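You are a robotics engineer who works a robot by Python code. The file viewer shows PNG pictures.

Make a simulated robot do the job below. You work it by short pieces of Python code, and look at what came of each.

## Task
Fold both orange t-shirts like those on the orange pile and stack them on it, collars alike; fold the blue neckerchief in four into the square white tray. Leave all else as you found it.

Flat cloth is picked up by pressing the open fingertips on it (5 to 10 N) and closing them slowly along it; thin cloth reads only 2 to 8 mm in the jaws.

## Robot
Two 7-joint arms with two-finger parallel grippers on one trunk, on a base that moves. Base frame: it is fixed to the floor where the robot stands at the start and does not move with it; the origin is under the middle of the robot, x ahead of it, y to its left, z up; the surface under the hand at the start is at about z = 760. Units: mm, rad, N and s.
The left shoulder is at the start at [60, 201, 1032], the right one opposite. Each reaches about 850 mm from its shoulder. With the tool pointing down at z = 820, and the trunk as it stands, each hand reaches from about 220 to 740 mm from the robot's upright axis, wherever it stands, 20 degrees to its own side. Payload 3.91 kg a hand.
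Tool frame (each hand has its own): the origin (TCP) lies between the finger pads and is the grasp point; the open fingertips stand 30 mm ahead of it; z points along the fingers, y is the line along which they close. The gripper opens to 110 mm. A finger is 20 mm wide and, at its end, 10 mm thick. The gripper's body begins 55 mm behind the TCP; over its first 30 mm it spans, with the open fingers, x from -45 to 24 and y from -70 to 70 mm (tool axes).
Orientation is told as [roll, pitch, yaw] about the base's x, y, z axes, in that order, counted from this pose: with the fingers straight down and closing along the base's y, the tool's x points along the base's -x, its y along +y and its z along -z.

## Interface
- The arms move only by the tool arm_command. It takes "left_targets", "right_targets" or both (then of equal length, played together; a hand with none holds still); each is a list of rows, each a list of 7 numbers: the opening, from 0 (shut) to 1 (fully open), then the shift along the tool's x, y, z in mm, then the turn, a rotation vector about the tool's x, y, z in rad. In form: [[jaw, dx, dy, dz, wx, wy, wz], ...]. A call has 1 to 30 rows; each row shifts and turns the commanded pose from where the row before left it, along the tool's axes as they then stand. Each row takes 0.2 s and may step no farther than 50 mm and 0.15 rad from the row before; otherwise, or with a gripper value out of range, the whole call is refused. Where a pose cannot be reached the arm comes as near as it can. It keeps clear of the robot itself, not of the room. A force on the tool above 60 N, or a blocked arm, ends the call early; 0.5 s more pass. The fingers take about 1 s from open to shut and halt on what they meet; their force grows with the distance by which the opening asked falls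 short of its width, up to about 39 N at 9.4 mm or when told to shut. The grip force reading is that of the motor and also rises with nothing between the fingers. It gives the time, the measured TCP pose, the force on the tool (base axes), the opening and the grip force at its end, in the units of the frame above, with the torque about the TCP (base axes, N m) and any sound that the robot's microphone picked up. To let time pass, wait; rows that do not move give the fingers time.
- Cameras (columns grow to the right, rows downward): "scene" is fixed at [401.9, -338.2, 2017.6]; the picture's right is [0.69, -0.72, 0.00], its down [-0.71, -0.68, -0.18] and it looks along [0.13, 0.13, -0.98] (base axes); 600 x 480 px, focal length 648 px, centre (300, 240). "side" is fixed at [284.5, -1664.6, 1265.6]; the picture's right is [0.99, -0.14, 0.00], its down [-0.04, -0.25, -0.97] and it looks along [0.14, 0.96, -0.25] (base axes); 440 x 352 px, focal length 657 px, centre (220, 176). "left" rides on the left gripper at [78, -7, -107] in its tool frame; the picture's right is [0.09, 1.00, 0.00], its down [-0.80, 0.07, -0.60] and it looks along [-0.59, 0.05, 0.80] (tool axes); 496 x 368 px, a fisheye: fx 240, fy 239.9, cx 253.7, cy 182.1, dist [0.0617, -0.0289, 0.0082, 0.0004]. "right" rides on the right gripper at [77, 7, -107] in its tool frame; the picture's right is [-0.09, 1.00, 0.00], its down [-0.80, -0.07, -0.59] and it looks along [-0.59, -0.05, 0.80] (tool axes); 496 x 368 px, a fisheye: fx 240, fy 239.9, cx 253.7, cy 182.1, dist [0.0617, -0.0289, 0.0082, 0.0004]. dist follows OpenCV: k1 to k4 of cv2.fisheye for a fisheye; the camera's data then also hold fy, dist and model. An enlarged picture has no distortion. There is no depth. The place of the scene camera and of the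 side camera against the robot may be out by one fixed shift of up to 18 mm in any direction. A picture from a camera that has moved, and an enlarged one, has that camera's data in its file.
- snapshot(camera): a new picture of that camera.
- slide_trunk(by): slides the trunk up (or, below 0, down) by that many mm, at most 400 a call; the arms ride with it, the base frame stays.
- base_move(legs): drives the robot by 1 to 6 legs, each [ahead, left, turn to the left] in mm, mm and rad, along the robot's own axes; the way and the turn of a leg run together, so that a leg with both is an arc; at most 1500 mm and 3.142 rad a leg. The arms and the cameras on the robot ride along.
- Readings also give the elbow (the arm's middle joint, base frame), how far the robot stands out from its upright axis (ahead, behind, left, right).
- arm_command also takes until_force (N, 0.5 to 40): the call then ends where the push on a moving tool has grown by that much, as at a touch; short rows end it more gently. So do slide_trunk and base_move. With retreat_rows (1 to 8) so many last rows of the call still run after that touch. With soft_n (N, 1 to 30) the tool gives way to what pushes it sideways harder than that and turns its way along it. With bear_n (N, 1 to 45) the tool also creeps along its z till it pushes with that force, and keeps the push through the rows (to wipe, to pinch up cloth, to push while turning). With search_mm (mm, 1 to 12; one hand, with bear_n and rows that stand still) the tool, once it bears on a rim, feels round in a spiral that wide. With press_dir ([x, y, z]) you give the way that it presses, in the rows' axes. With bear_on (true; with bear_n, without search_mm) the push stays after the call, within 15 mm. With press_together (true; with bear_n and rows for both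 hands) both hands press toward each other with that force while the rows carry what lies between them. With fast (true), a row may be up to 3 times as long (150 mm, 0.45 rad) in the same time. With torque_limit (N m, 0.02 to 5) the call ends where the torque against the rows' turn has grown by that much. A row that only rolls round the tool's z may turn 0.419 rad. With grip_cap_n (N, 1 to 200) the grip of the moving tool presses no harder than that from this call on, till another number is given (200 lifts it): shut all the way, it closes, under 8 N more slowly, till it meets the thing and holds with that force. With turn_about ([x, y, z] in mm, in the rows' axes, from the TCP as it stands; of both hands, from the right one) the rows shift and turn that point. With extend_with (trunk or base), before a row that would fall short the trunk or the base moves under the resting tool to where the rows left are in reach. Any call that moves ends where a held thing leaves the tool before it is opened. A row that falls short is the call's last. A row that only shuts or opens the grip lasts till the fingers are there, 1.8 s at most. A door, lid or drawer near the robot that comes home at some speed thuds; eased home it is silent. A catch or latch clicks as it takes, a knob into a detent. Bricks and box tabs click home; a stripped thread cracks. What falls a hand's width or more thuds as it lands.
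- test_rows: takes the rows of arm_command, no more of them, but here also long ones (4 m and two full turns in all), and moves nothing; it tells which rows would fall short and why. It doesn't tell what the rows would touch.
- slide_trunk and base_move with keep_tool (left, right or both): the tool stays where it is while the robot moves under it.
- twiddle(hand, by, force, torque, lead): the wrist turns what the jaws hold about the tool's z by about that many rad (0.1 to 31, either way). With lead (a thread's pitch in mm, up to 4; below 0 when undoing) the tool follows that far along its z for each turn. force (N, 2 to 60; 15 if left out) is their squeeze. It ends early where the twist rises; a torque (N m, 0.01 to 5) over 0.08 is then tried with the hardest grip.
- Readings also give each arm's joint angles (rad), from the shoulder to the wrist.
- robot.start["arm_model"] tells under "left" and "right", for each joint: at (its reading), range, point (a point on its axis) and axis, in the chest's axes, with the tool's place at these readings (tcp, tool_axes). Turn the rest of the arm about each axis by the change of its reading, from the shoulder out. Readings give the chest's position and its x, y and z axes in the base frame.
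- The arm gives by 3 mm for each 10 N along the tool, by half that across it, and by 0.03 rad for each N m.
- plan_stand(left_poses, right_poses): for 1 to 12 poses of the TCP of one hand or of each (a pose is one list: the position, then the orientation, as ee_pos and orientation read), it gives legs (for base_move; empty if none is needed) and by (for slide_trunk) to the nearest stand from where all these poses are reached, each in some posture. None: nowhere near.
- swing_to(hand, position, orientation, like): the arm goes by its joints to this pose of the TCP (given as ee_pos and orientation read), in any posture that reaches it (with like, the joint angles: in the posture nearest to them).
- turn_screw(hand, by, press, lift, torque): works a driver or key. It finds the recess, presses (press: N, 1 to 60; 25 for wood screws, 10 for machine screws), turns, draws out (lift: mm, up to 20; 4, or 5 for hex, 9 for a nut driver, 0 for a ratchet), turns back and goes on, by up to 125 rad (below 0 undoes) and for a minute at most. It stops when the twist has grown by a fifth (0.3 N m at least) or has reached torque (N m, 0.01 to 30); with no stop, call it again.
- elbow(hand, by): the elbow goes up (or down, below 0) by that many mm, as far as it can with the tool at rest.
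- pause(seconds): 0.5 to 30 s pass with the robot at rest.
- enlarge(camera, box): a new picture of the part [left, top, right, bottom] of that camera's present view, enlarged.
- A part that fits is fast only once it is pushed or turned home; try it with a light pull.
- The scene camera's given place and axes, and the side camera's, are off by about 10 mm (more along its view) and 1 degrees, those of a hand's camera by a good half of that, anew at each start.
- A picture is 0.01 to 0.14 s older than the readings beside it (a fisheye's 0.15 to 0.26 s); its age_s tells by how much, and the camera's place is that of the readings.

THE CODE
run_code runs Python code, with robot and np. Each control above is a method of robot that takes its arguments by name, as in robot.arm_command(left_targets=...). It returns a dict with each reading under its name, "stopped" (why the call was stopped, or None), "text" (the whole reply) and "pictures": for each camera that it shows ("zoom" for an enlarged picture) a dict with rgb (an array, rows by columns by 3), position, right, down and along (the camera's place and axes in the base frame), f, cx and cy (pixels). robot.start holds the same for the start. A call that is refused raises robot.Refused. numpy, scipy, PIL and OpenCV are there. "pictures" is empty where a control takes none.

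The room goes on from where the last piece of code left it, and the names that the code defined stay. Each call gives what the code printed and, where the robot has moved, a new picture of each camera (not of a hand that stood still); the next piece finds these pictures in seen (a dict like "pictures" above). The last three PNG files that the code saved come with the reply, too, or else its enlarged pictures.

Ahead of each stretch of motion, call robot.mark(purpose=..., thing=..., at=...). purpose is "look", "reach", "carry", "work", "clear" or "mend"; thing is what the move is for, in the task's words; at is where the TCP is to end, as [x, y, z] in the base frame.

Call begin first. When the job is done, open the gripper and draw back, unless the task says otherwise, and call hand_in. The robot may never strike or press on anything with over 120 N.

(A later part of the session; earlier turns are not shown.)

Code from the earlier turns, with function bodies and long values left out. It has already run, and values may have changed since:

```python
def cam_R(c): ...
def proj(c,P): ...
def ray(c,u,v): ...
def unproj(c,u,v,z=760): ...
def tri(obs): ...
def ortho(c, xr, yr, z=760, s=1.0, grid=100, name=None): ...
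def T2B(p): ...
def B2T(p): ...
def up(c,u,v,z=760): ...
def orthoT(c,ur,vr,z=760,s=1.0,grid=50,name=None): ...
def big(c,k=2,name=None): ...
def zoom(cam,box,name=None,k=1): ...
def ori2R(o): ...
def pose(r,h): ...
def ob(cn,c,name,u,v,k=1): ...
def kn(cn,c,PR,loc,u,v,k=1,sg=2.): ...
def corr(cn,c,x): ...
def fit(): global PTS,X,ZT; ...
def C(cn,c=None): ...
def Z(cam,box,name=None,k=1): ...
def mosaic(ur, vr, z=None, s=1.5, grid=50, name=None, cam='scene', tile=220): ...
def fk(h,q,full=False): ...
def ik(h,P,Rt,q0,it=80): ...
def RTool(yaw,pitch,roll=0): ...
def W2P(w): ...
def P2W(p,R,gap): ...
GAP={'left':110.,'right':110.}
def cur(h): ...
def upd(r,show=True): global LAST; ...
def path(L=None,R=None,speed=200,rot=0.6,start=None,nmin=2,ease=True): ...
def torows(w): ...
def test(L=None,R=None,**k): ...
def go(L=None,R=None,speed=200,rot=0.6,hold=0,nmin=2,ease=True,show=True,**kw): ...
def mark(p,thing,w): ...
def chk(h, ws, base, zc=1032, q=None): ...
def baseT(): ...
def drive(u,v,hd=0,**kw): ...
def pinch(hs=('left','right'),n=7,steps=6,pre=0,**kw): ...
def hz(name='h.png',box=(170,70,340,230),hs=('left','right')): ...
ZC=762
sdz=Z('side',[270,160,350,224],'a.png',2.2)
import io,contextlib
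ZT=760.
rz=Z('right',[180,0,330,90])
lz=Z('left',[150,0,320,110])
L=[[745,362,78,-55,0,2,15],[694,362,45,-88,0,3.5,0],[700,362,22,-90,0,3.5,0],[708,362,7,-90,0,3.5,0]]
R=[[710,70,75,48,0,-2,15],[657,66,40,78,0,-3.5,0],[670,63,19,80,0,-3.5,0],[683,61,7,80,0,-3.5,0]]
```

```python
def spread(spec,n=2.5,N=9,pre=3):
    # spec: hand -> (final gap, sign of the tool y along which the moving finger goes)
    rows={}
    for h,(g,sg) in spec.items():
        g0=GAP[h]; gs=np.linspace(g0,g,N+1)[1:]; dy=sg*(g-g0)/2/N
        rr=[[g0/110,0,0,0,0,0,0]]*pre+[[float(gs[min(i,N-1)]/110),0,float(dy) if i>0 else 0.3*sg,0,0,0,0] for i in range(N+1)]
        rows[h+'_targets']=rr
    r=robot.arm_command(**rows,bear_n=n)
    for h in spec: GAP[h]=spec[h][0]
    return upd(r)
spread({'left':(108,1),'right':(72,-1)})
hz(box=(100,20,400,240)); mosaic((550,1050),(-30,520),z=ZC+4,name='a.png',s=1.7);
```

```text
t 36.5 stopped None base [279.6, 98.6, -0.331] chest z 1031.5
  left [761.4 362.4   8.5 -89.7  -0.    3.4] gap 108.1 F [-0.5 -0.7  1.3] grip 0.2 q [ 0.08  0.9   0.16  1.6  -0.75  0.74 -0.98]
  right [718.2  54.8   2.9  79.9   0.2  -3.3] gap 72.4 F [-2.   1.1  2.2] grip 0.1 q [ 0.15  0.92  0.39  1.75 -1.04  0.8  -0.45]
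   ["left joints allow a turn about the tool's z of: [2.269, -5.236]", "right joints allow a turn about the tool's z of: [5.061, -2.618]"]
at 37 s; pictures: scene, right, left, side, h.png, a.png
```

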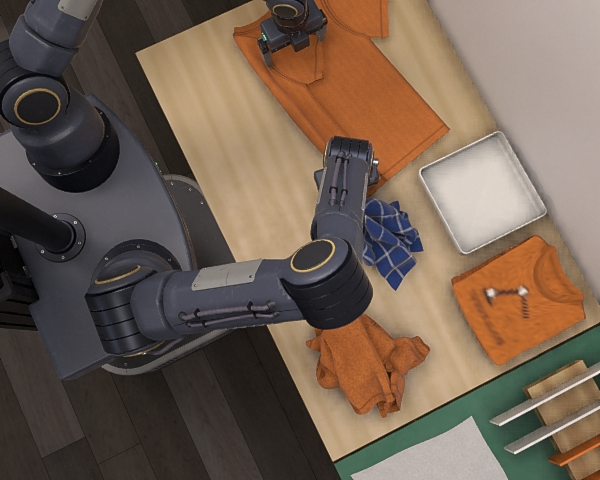

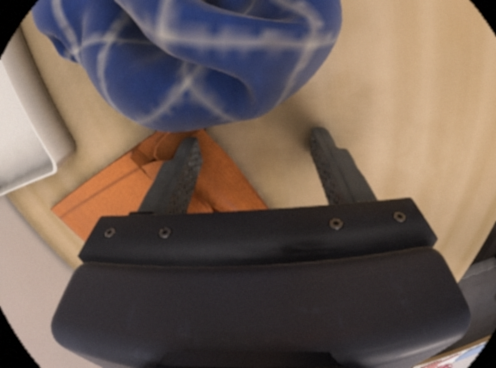

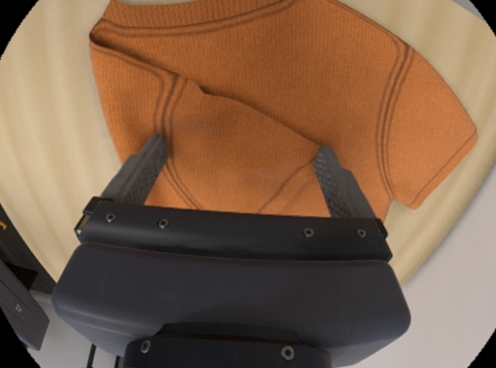

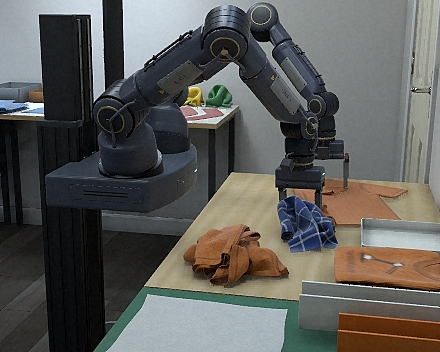

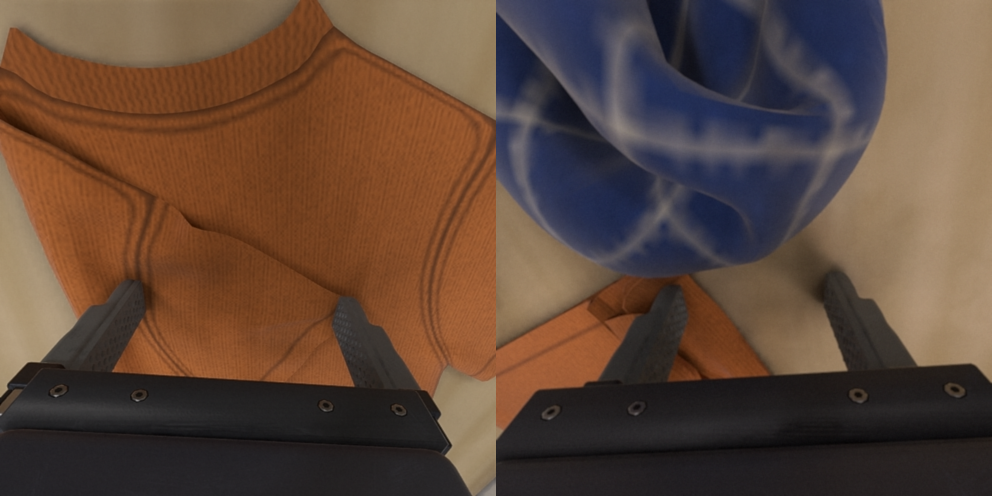

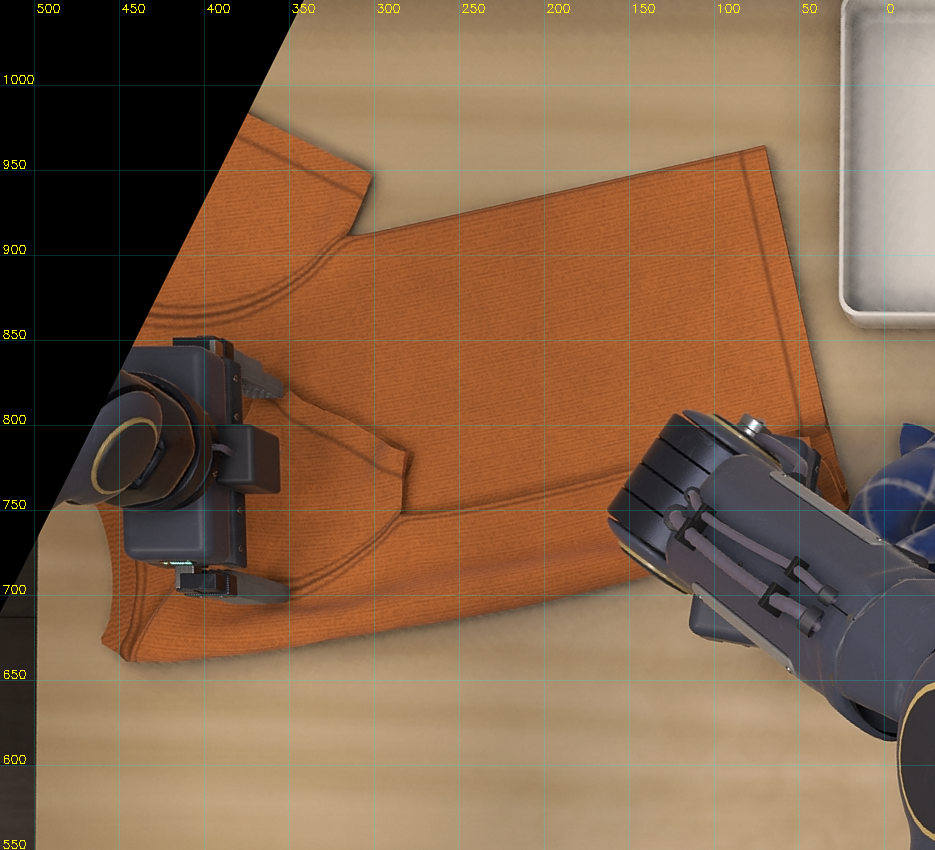

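```python
l=cur('left');r_=cur('right')
L=[[l[0]-45,l[1]+6,l[2],-93,0,3.4,108]];R=[[r_[0]-108,r_[1]+14,r_[2]+1,74,0,-1.5,72]]
mark('mend','flat orange t-shirt: slide it straight',L[-1])
go(L,R,speed=70,bear_n=3)
hz(box=(100,20,400,240)); mosaic((500,1000),(-30,520),z=ZC+4,name='a.png',s=1.7);
```

```text
t 38.7 stopped None base [279.5, 98.6, -0.331] chest z 1031.5
  left [716.8 368.6   7.8 -93.1  -0.2   3.4] gap 107.8 F [ 1.3 -0.5  3.4] grip 0.0 q [ 0.08  0.82  0.14  1.78 -0.8   0.65 -0.96]
  right [611.7  68.4   2.3  74.1   0.2  -2.5] gap 72.8 F [ 1.5 -0.   4.2] grip 0.6 q [ 0.02  0.8   0.28  2.11 -1.17  0.62 -0.02]
   ["left joints allow a turn about the tool's z of: [2.269, -5.411]", "right joints allow a turn about the tool's z of: [5.061, -2.967]"]
at 39 s; pictures: scene, right, left, side, h.png, a.png
```

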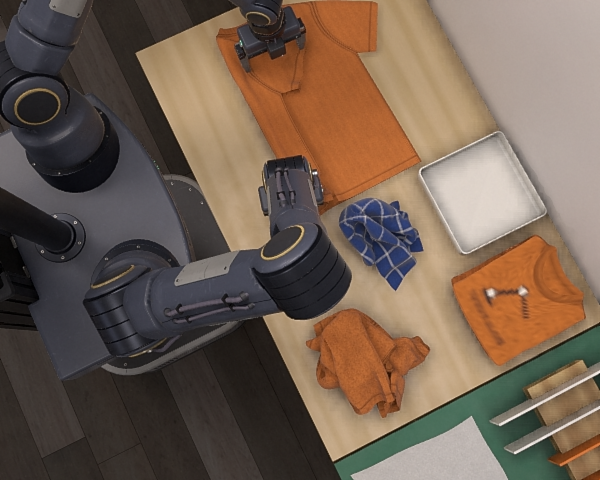

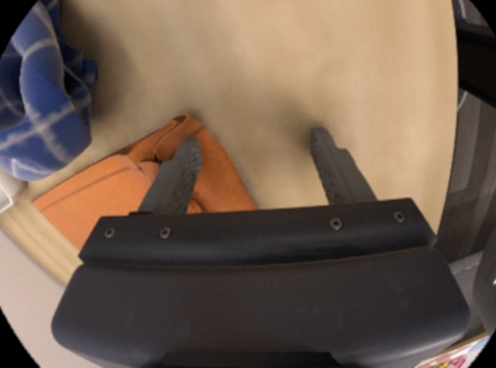

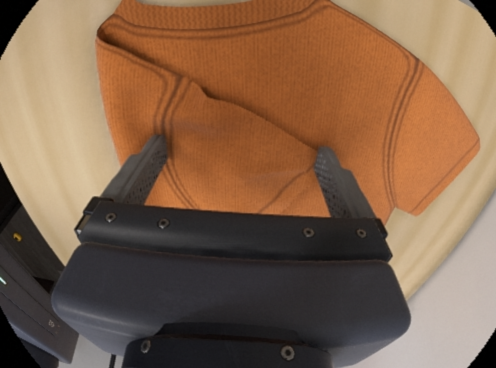

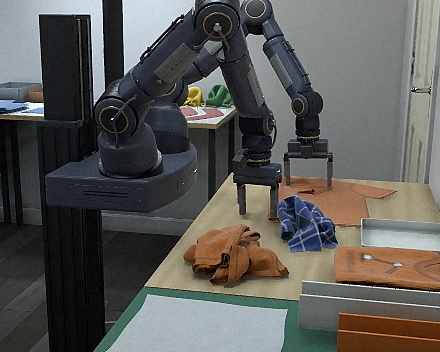

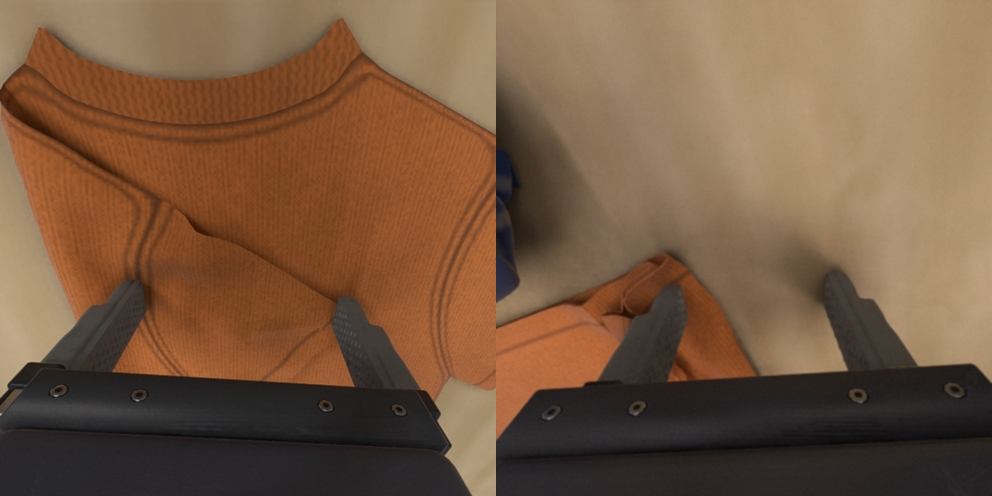

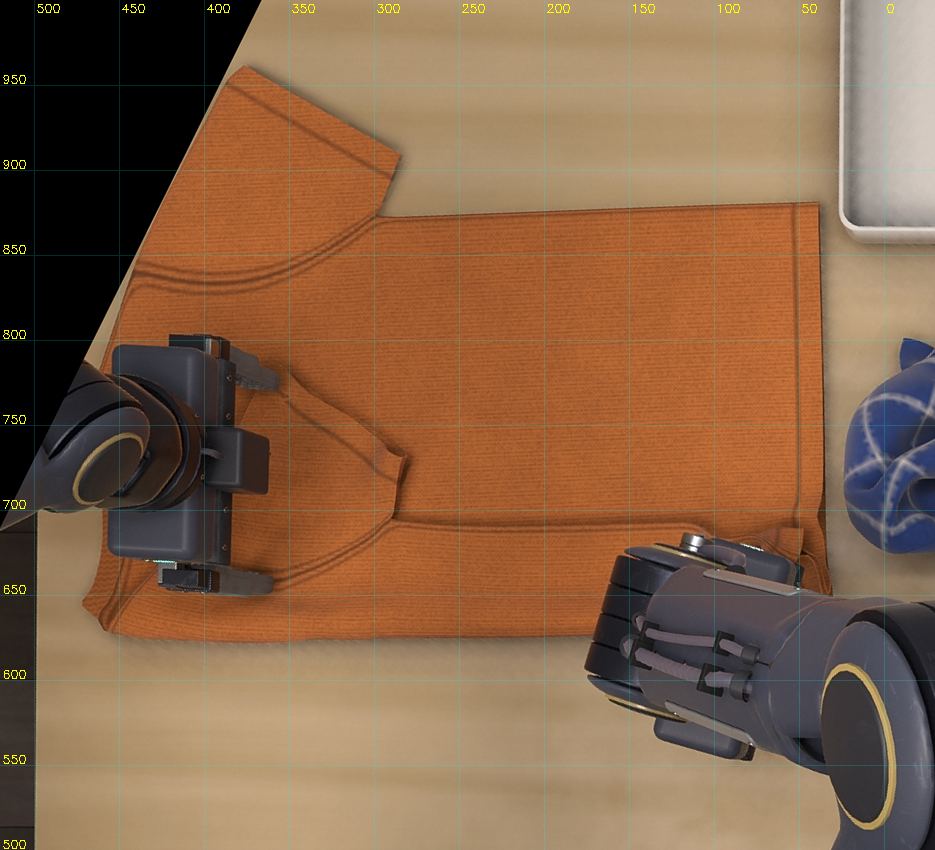

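```python
R=[[613,68,11,75,0,-1,72],[650,68,11,80,0,0,72],[700,66,12,86,0,0,72],[760,66,50,90,0,0,50]]
mark('mend','flat orange t-shirt: smooth the hem corner',R[-1])
go(R=R,speed=90)
zoom('right',(150,40,450,240),'b.png',2); mosaic((500,1000),(-30,520),z=ZC+4,name='a.png',s=1.7);
```

```text
t 41.4 stopped None base [279.6, 98.6, -0.331] chest z 1031.5
  left [716.8 368.6   7.8 -93.1  -0.2   3.3] gap 107.8 F [ 1.  -0.4  3.6] grip 0.0 q [ 0.08  0.82  0.14  1.78 -0.8   0.65 -0.96]
  right [759.5  65.7  46.8  89.8  -0.    1. ] gap 50.3 F [-0.2 -0.1 -0.3] grip 0.1 q [ 0.14  0.95  0.48  1.5  -0.88  1.04 -0.82]
   ["right joints allow a turn about the tool's z of: [5.061, -2.269]"]
at 41 s; pictures: scene, right, side, b.png, a.png
```

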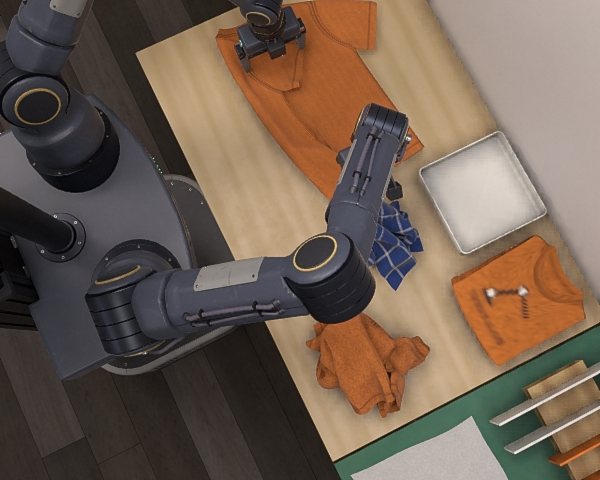

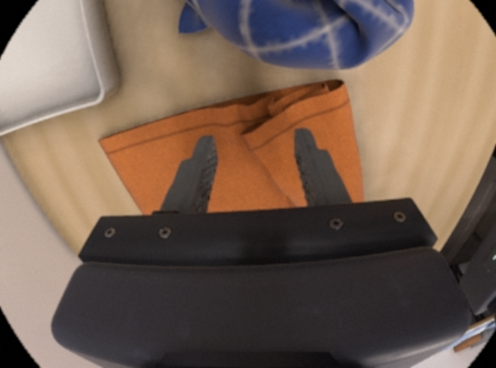

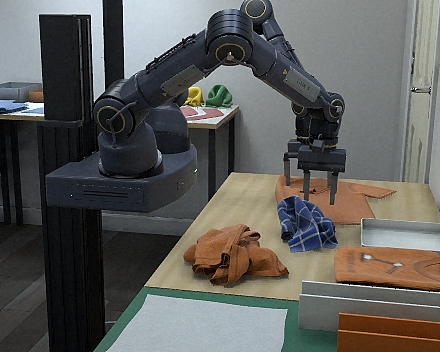

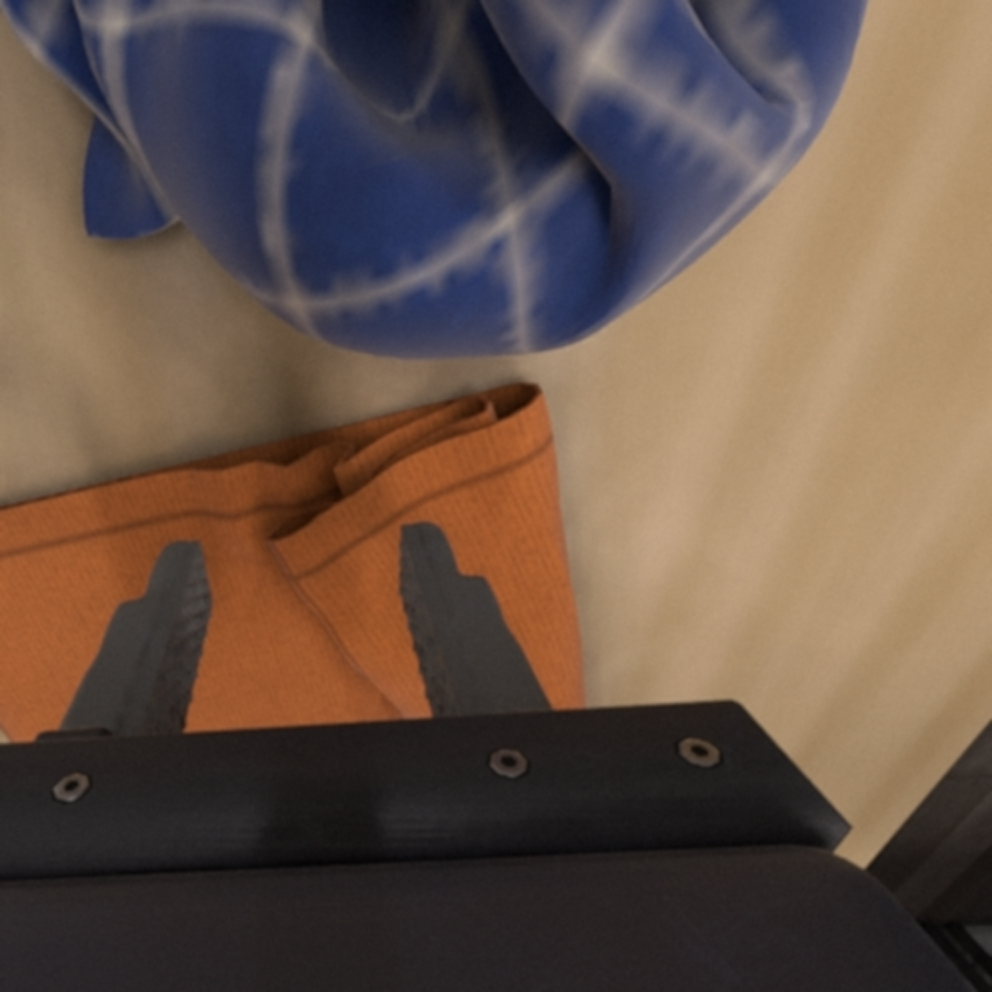

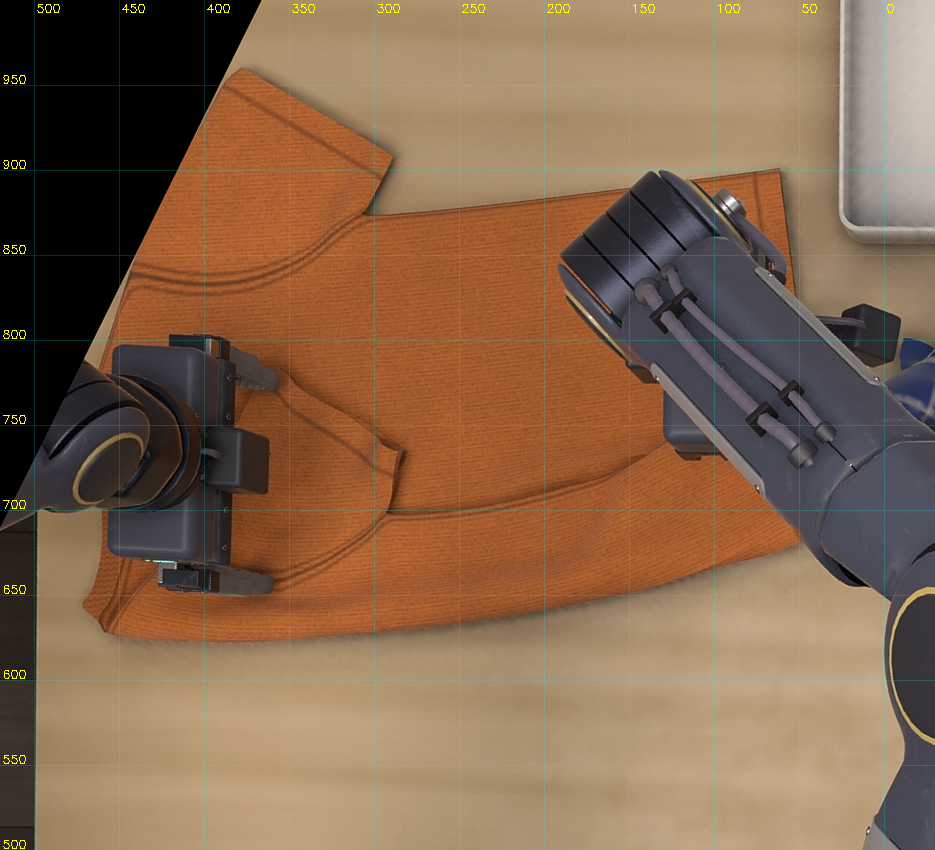

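```python
c=C('right'); orthoT(c,(620,940),(0,200),z=765,s=3,name='a.png',grid=20)
zoom('right',(215,65,365,165),'b.png',2)
zoom('side',[270,165,390,240],'c.png',2.2);
```

```text
at 41 s; pictures: a.png, b.png, c.png
```

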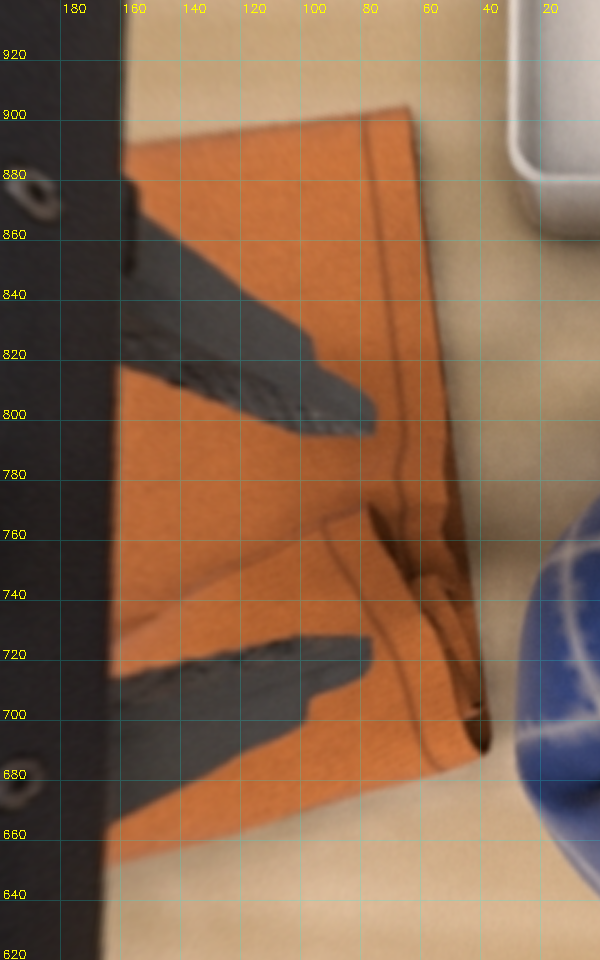

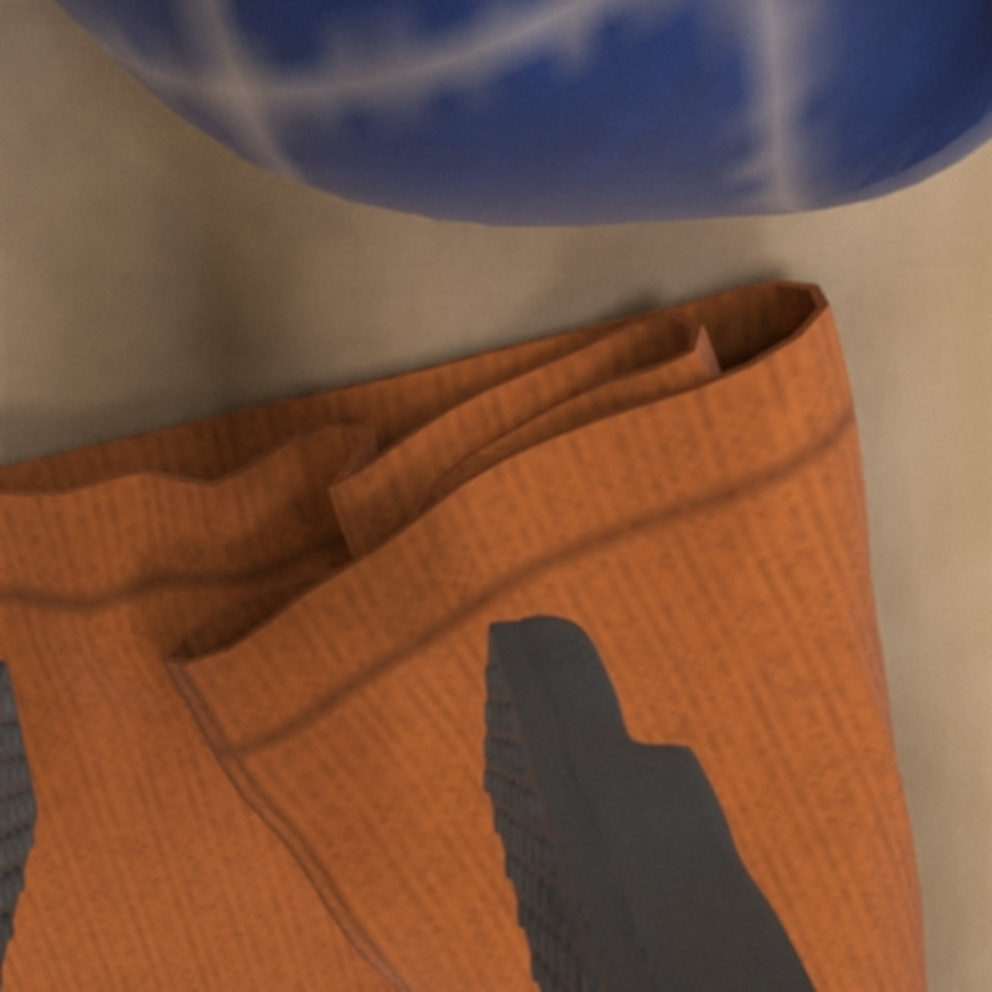

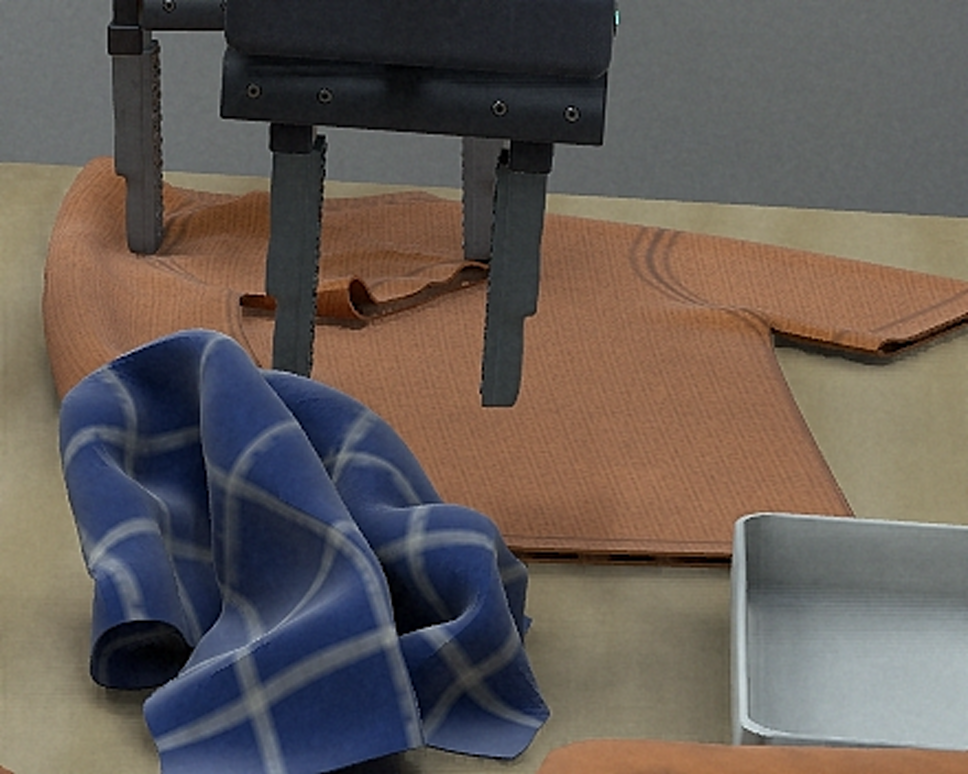

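```python
mark('mend','flat orange t-shirt: straighten the near fold at the hem',[705,55,8,90,0,-3,50])
go(R=[[772,80,25,90,0,-3,50],[772,80,7.6,90,0,-3,50]],speed=90)
go(R=[[712,54,7.2,90,0,-3,50]],speed=70)
c=C('right'); orthoT(c,(580,940),(0,200),z=765,s=3,name='b.png',grid=20); mosaic((500,1000),(-30,520),z=ZC+4,name='a.png',s=1.7);
```

```text
t 42.6 stopped None base [279.6, 98.6, -0.331] chest z 1031.7
  left [716.8 368.6   7.8 -93.1  -0.2   3.3] gap 107.8 F [ 1.  -0.4  3.2] grip 0.0 q [ 0.08  0.82  0.14  1.78 -0.8   0.65 -0.96]
  right [772.2  80.    7.5  90.   -0.1  -2.8] gap 50.3 F [0.7 0.2 1.5] grip 0.0 q [ 0.12  1.04  0.44  1.5  -0.99  0.93 -0.73]
   ["right joints allow a turn about the tool's z of: [5.061, -2.269]"]
t 44.2 stopped None base [279.6, 98.6, -0.331] chest z 1031.6
  left [716.6 368.5   7.8 -93.1  -0.2   3.3] gap 107.8 F [ 0.9 -0.4  3.3] grip 0.1 q [ 0.08  0.82  0.14  1.78 -0.8   0.65 -0.96]
  right [712.2  53.8   7.8  89.9   0.1  -3.3] gap 50.3 F [1.2 0.6 1.6] grip 0.0 q [ 0.16  0.9   0.4   1.78 -1.04  0.79 -0.62]
   ["right joints allow a turn about the tool's z of: [5.236, -2.443]"]
at 44 s; pictures: scene, right, side, b.png, a.png
```

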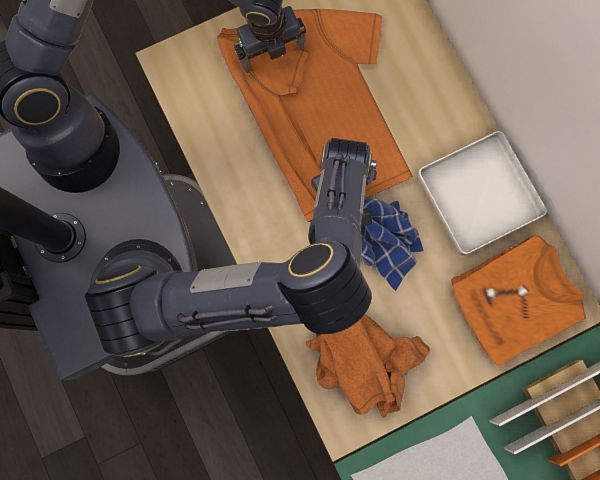

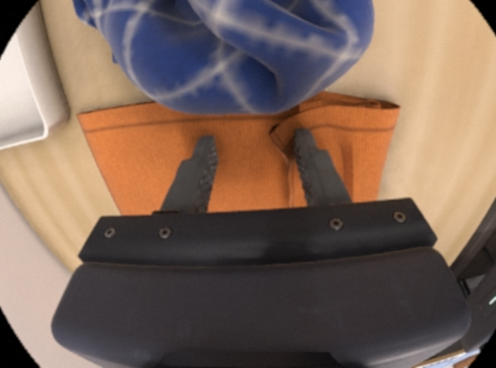

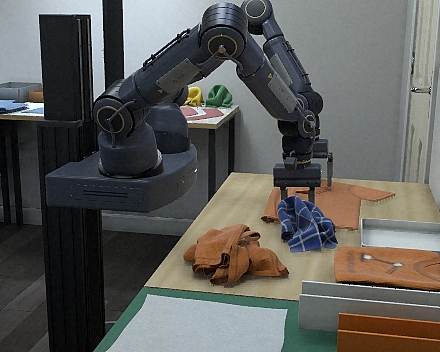

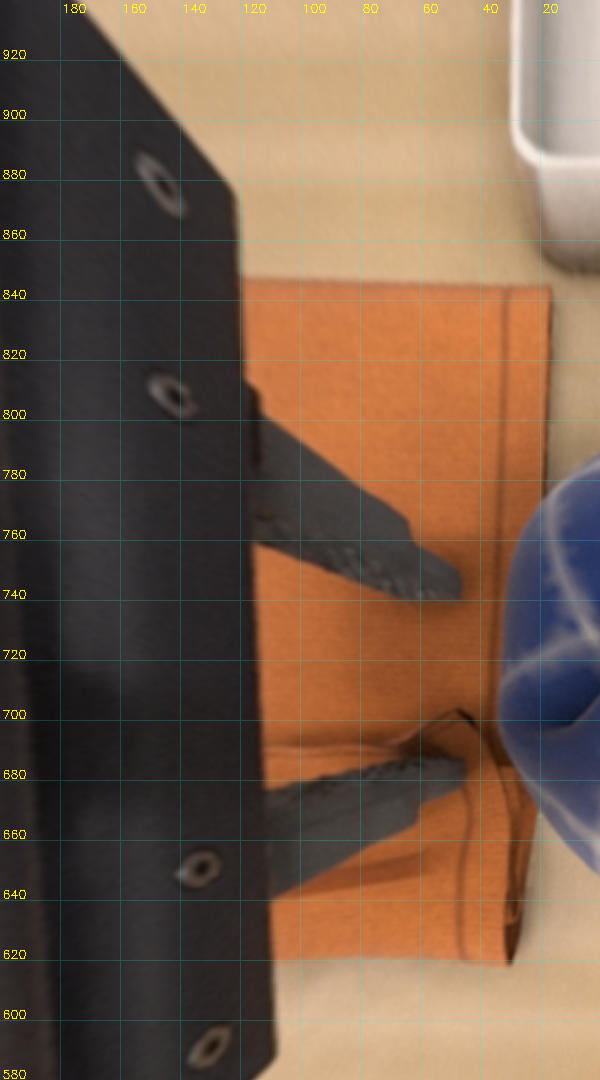

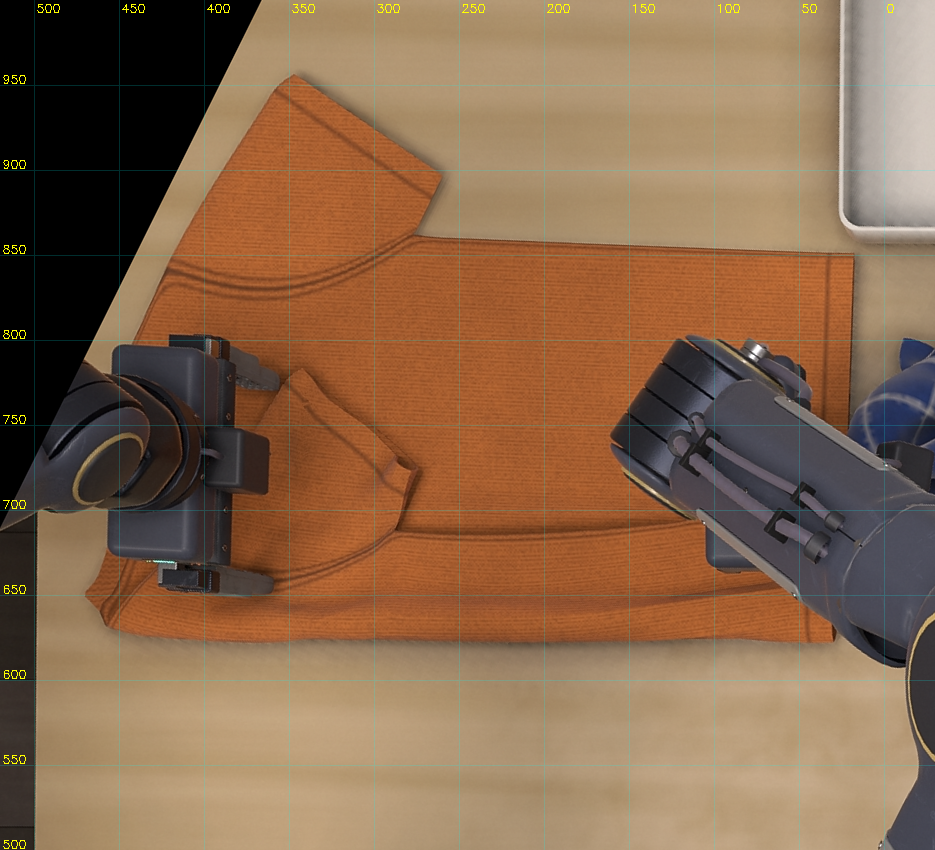

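```python
L=[[722,368,32,-92,0,2,100],[850,356,55,-90,0,0,45],[926,350,14,-90,0,0,30]]
R=[[716,55,30,90,0,-2,50],[785,54,45,90,0,0,36],[829,50,14,90,0,0,30]]
r=test(L,R)
if 'every row' in r['text']:
    mark('reach','flat orange t-shirt: far sleeve and hem corner',[926,350,2,-90,0,0,30])
    go(L,R,speed=200)
    hz(box=(130,50,370,230)); mosaic((500,1000),(-30,520),z=ZC+4,name='a.png',s=1.7); zoom('side',[255,160,375,235],'c.png',2.2);
```

```text
8 rows: every row is in reach
t 47.2 stopped None base [279.6, 98.6, -0.331] chest z 1032.4
  left [926.8 349.7  15.  -90.   -0.    0.2] gap 31.6 F [-0.1  0.2 -0.1] grip 0.1 q [ 0.01  1.4   0.24  0.48 -0.61  1.33 -1.37]
  right [829.   49.7  13.   90.1  -0.1  -0.3] gap 29.9 F [ 0.6 -0.1  0.1] grip 0.1 q [ 0.15  1.13  0.47  1.2  -0.91  1.09 -0.96]
   ["left joints allow a turn about the tool's z of: [1.571, -4.538]", "right joints allow a turn about the tool's z of: [4.887, -2.094]"]
at 47 s; pictures: scene, right, left, side, h.png, a.png, c.png
```

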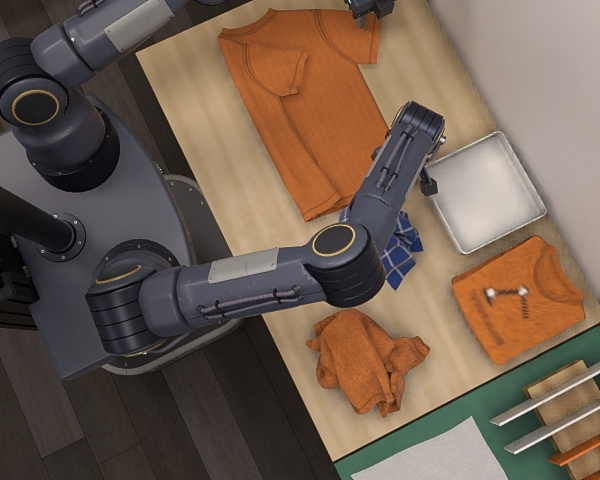

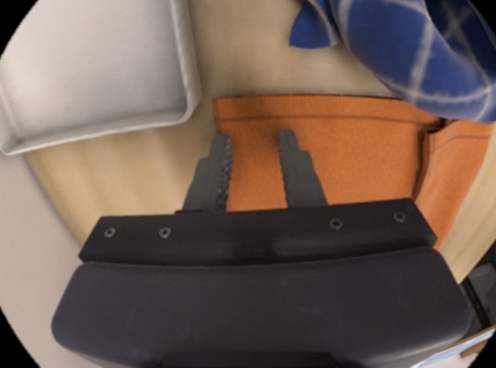

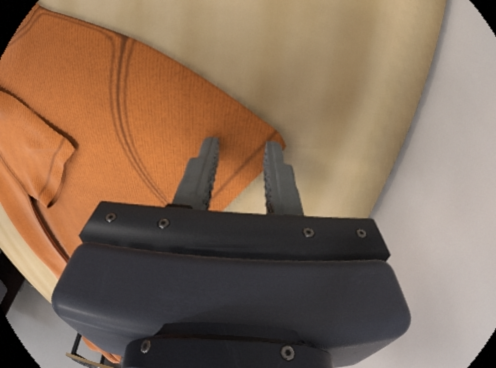

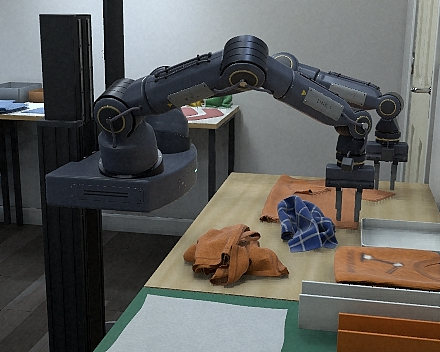

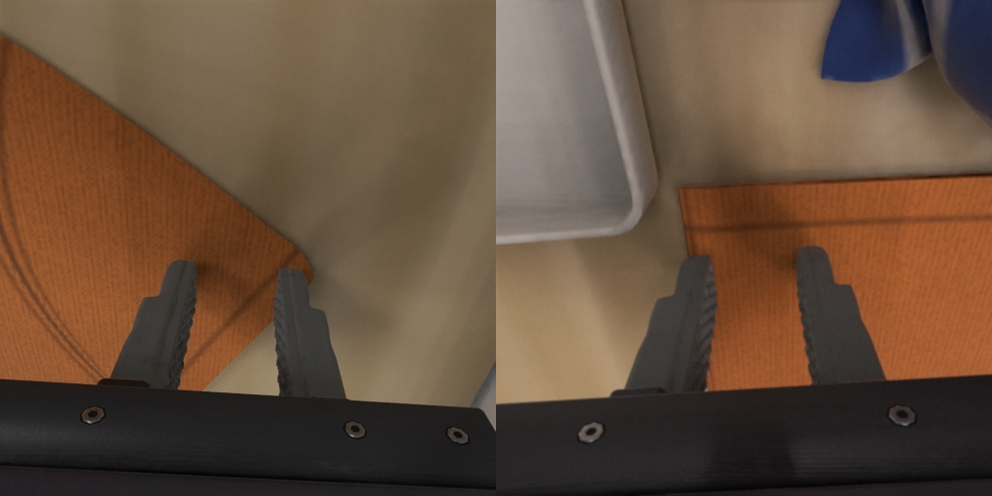

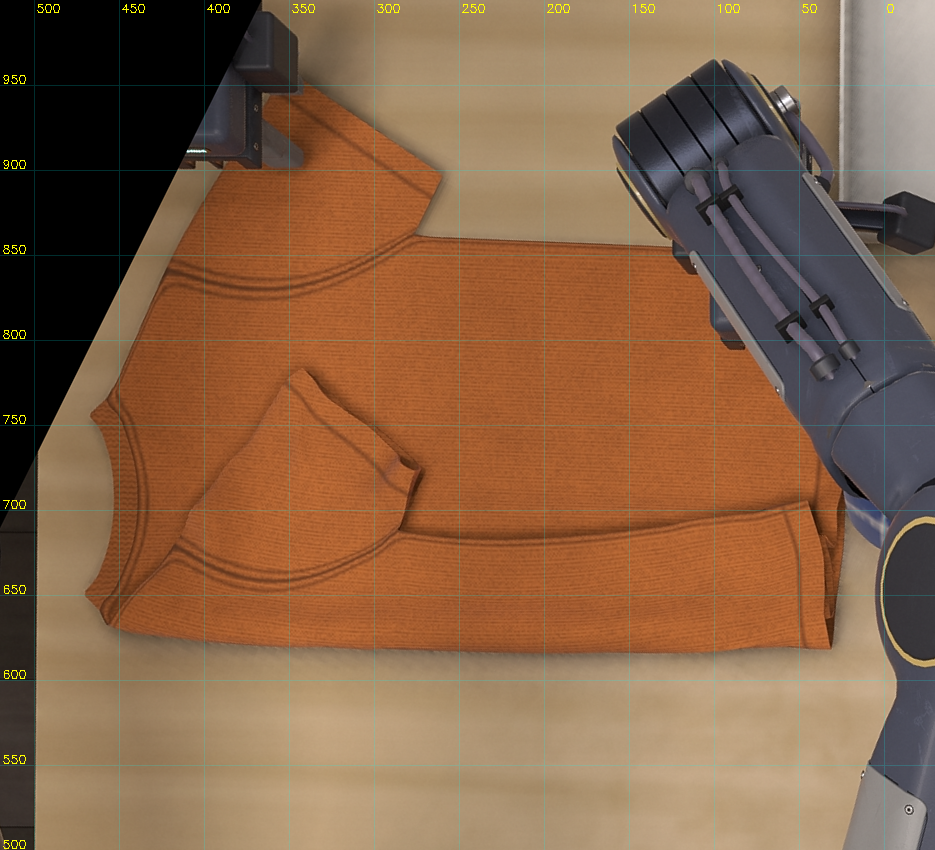

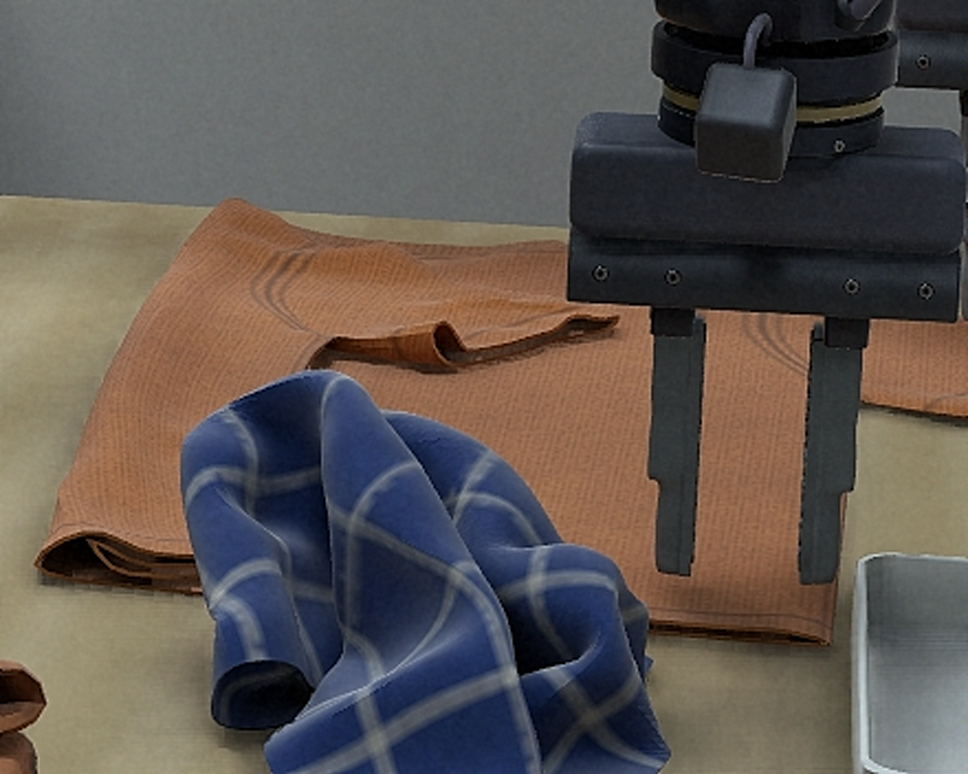

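```python
def pinch2(spec,n=7,N=6,pre=3):
    # spec: hand -> side (+1/-1 along tool y) of the finger that stays put, 0 for a symmetric pinch
    rows={}
    for h,sg in spec.items():
        g0=GAP[h]; gs=np.linspace(g0,0,N+1)[1:]; dy=sg*(g0-3)/2/N
        rows[h+'_targets']=[[g0/110,0,0,0,0,0,0]]*pre+[[float(gs[min(i,N-1)]/110),0.0 if sg else 0.06*(-1)**i,float(dy) if i>0 else 0.06,0,0,0,0] for i in range(N+1)]+[[0,0,0,0,0,0,0]]*2
    r=robot.arm_command(**rows,bear_n=n)
    for h in spec: GAP[h]=0.
    return upd(r)
go(L=[[925,350,2,-90,0,0,30]],R=[[827,48,2,90,0,0,30]],speed=60,show=False)
mark('work','flat orange t-shirt: pinch far side',[912,350,2,-90,0,0,0])
pinch2({'left':-1,'right':1})
hz(box=(170,70,340,230)); mosaic((500,1000),(-30,520),z=ZC+4,name='a.png',s=1.7);
```

```text
t 52.2 stopped None base [279.6, 98.6, -0.331] chest z 1032.5
  left [912.4 350.    2.4 -90.   -0.1   0.4] gap 2.0 F [ 1.7 -0.5  5.3] grip 39.1 q [ 0.03  1.35  0.23  0.63 -0.61  1.23 -1.32]
  right [815.2  49.    2.4  90.1  -0.    0. ] gap 2.4 F [2.5 1.1 8.1] grip 39.5 q [ 0.16  1.12  0.46  1.26 -0.92  1.05 -0.94]
   ["left joints allow a turn about the tool's z of: [1.745, -4.538]", "right joints allow a turn about the tool's z of: [4.887, -2.094]"]
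at 52 s; pictures: scene, right, left, side, h.png, a.png
```

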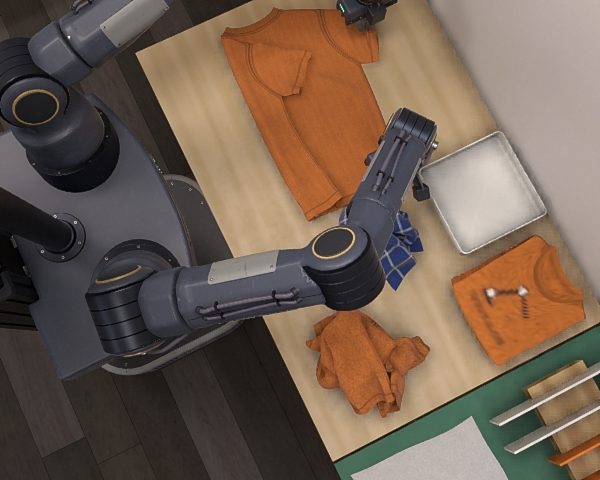

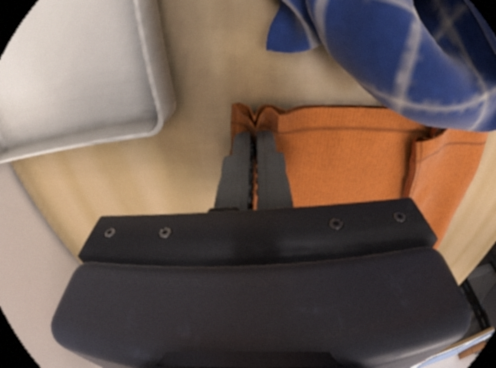

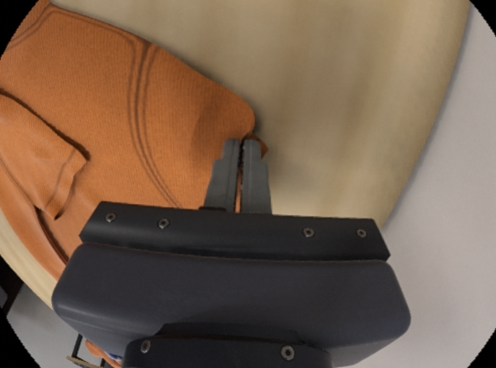

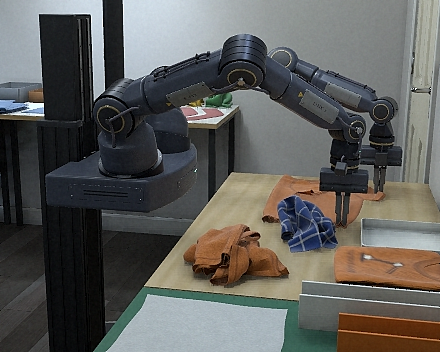

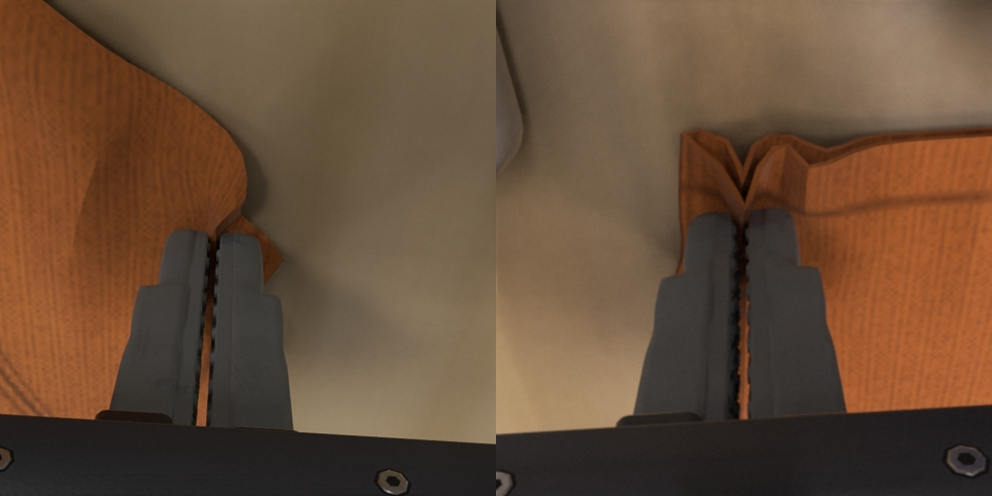

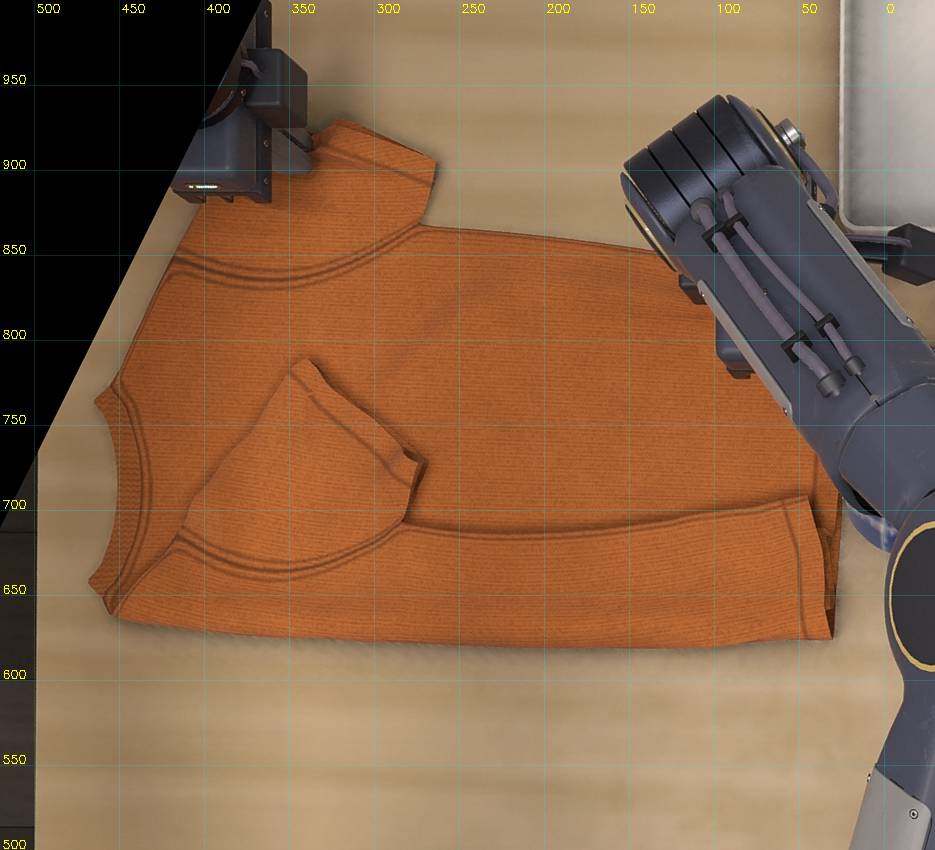

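```python
L=[[895,350,42,-90,0,4,0],[850,350,86,-90,0,14,0],[795,350,104,-90,0,25,0],[742,350,80,-90,0,36,0],[706,350,28,-90,0,44,0]]
R=[[810,48,15,90,0,-4,0],[798,48,29,90,0,-14,0],[783,48,36,90,0,-25,0],[768,48,33,90,0,-36,0],[755,48,22,90,0,-44,0]]
r=test(L,R,speed=130)
if 'every row' in r['text']:
    mark('work','flat orange t-shirt: fold far side',L[-1])
    go(L,R,speed=130)
    hz(box=(100,20,400,240)); mosaic((550,950),(-30,520),z=ZC+8,name='a.png',s=1.7); zoom('side',[255,160,375,235],'c.png',2.2);
```

```text
13 rows: every row is in reach
t 56.4 stopped None base [279.6, 98.6, -0.331] chest z 1031.4
  left [705.7 350.4  25.3 -90.3   0.1  43.8] gap 1.7 F [ 0.  -0.1 -0.2] grip 38.5 q [ 0.05  0.83  0.09  2.31 -2.74  0.85  1.01]
  right [753.3  48.3  18.8  89.8   0.2 -43.8] gap 2.4 F [-0.   0.9  0.2] grip 39.1 q [ 0.13  0.92  0.27  2.14 -2.56  0.84  0.77]
   ["left joints allow a turn about the tool's z of: [4.189, -3.665]", "right joints allow a turn about the tool's z of: [3.665, -4.363]"]
at 56 s; pictures: scene, right, left, side, h.png, a.png, c.png
```

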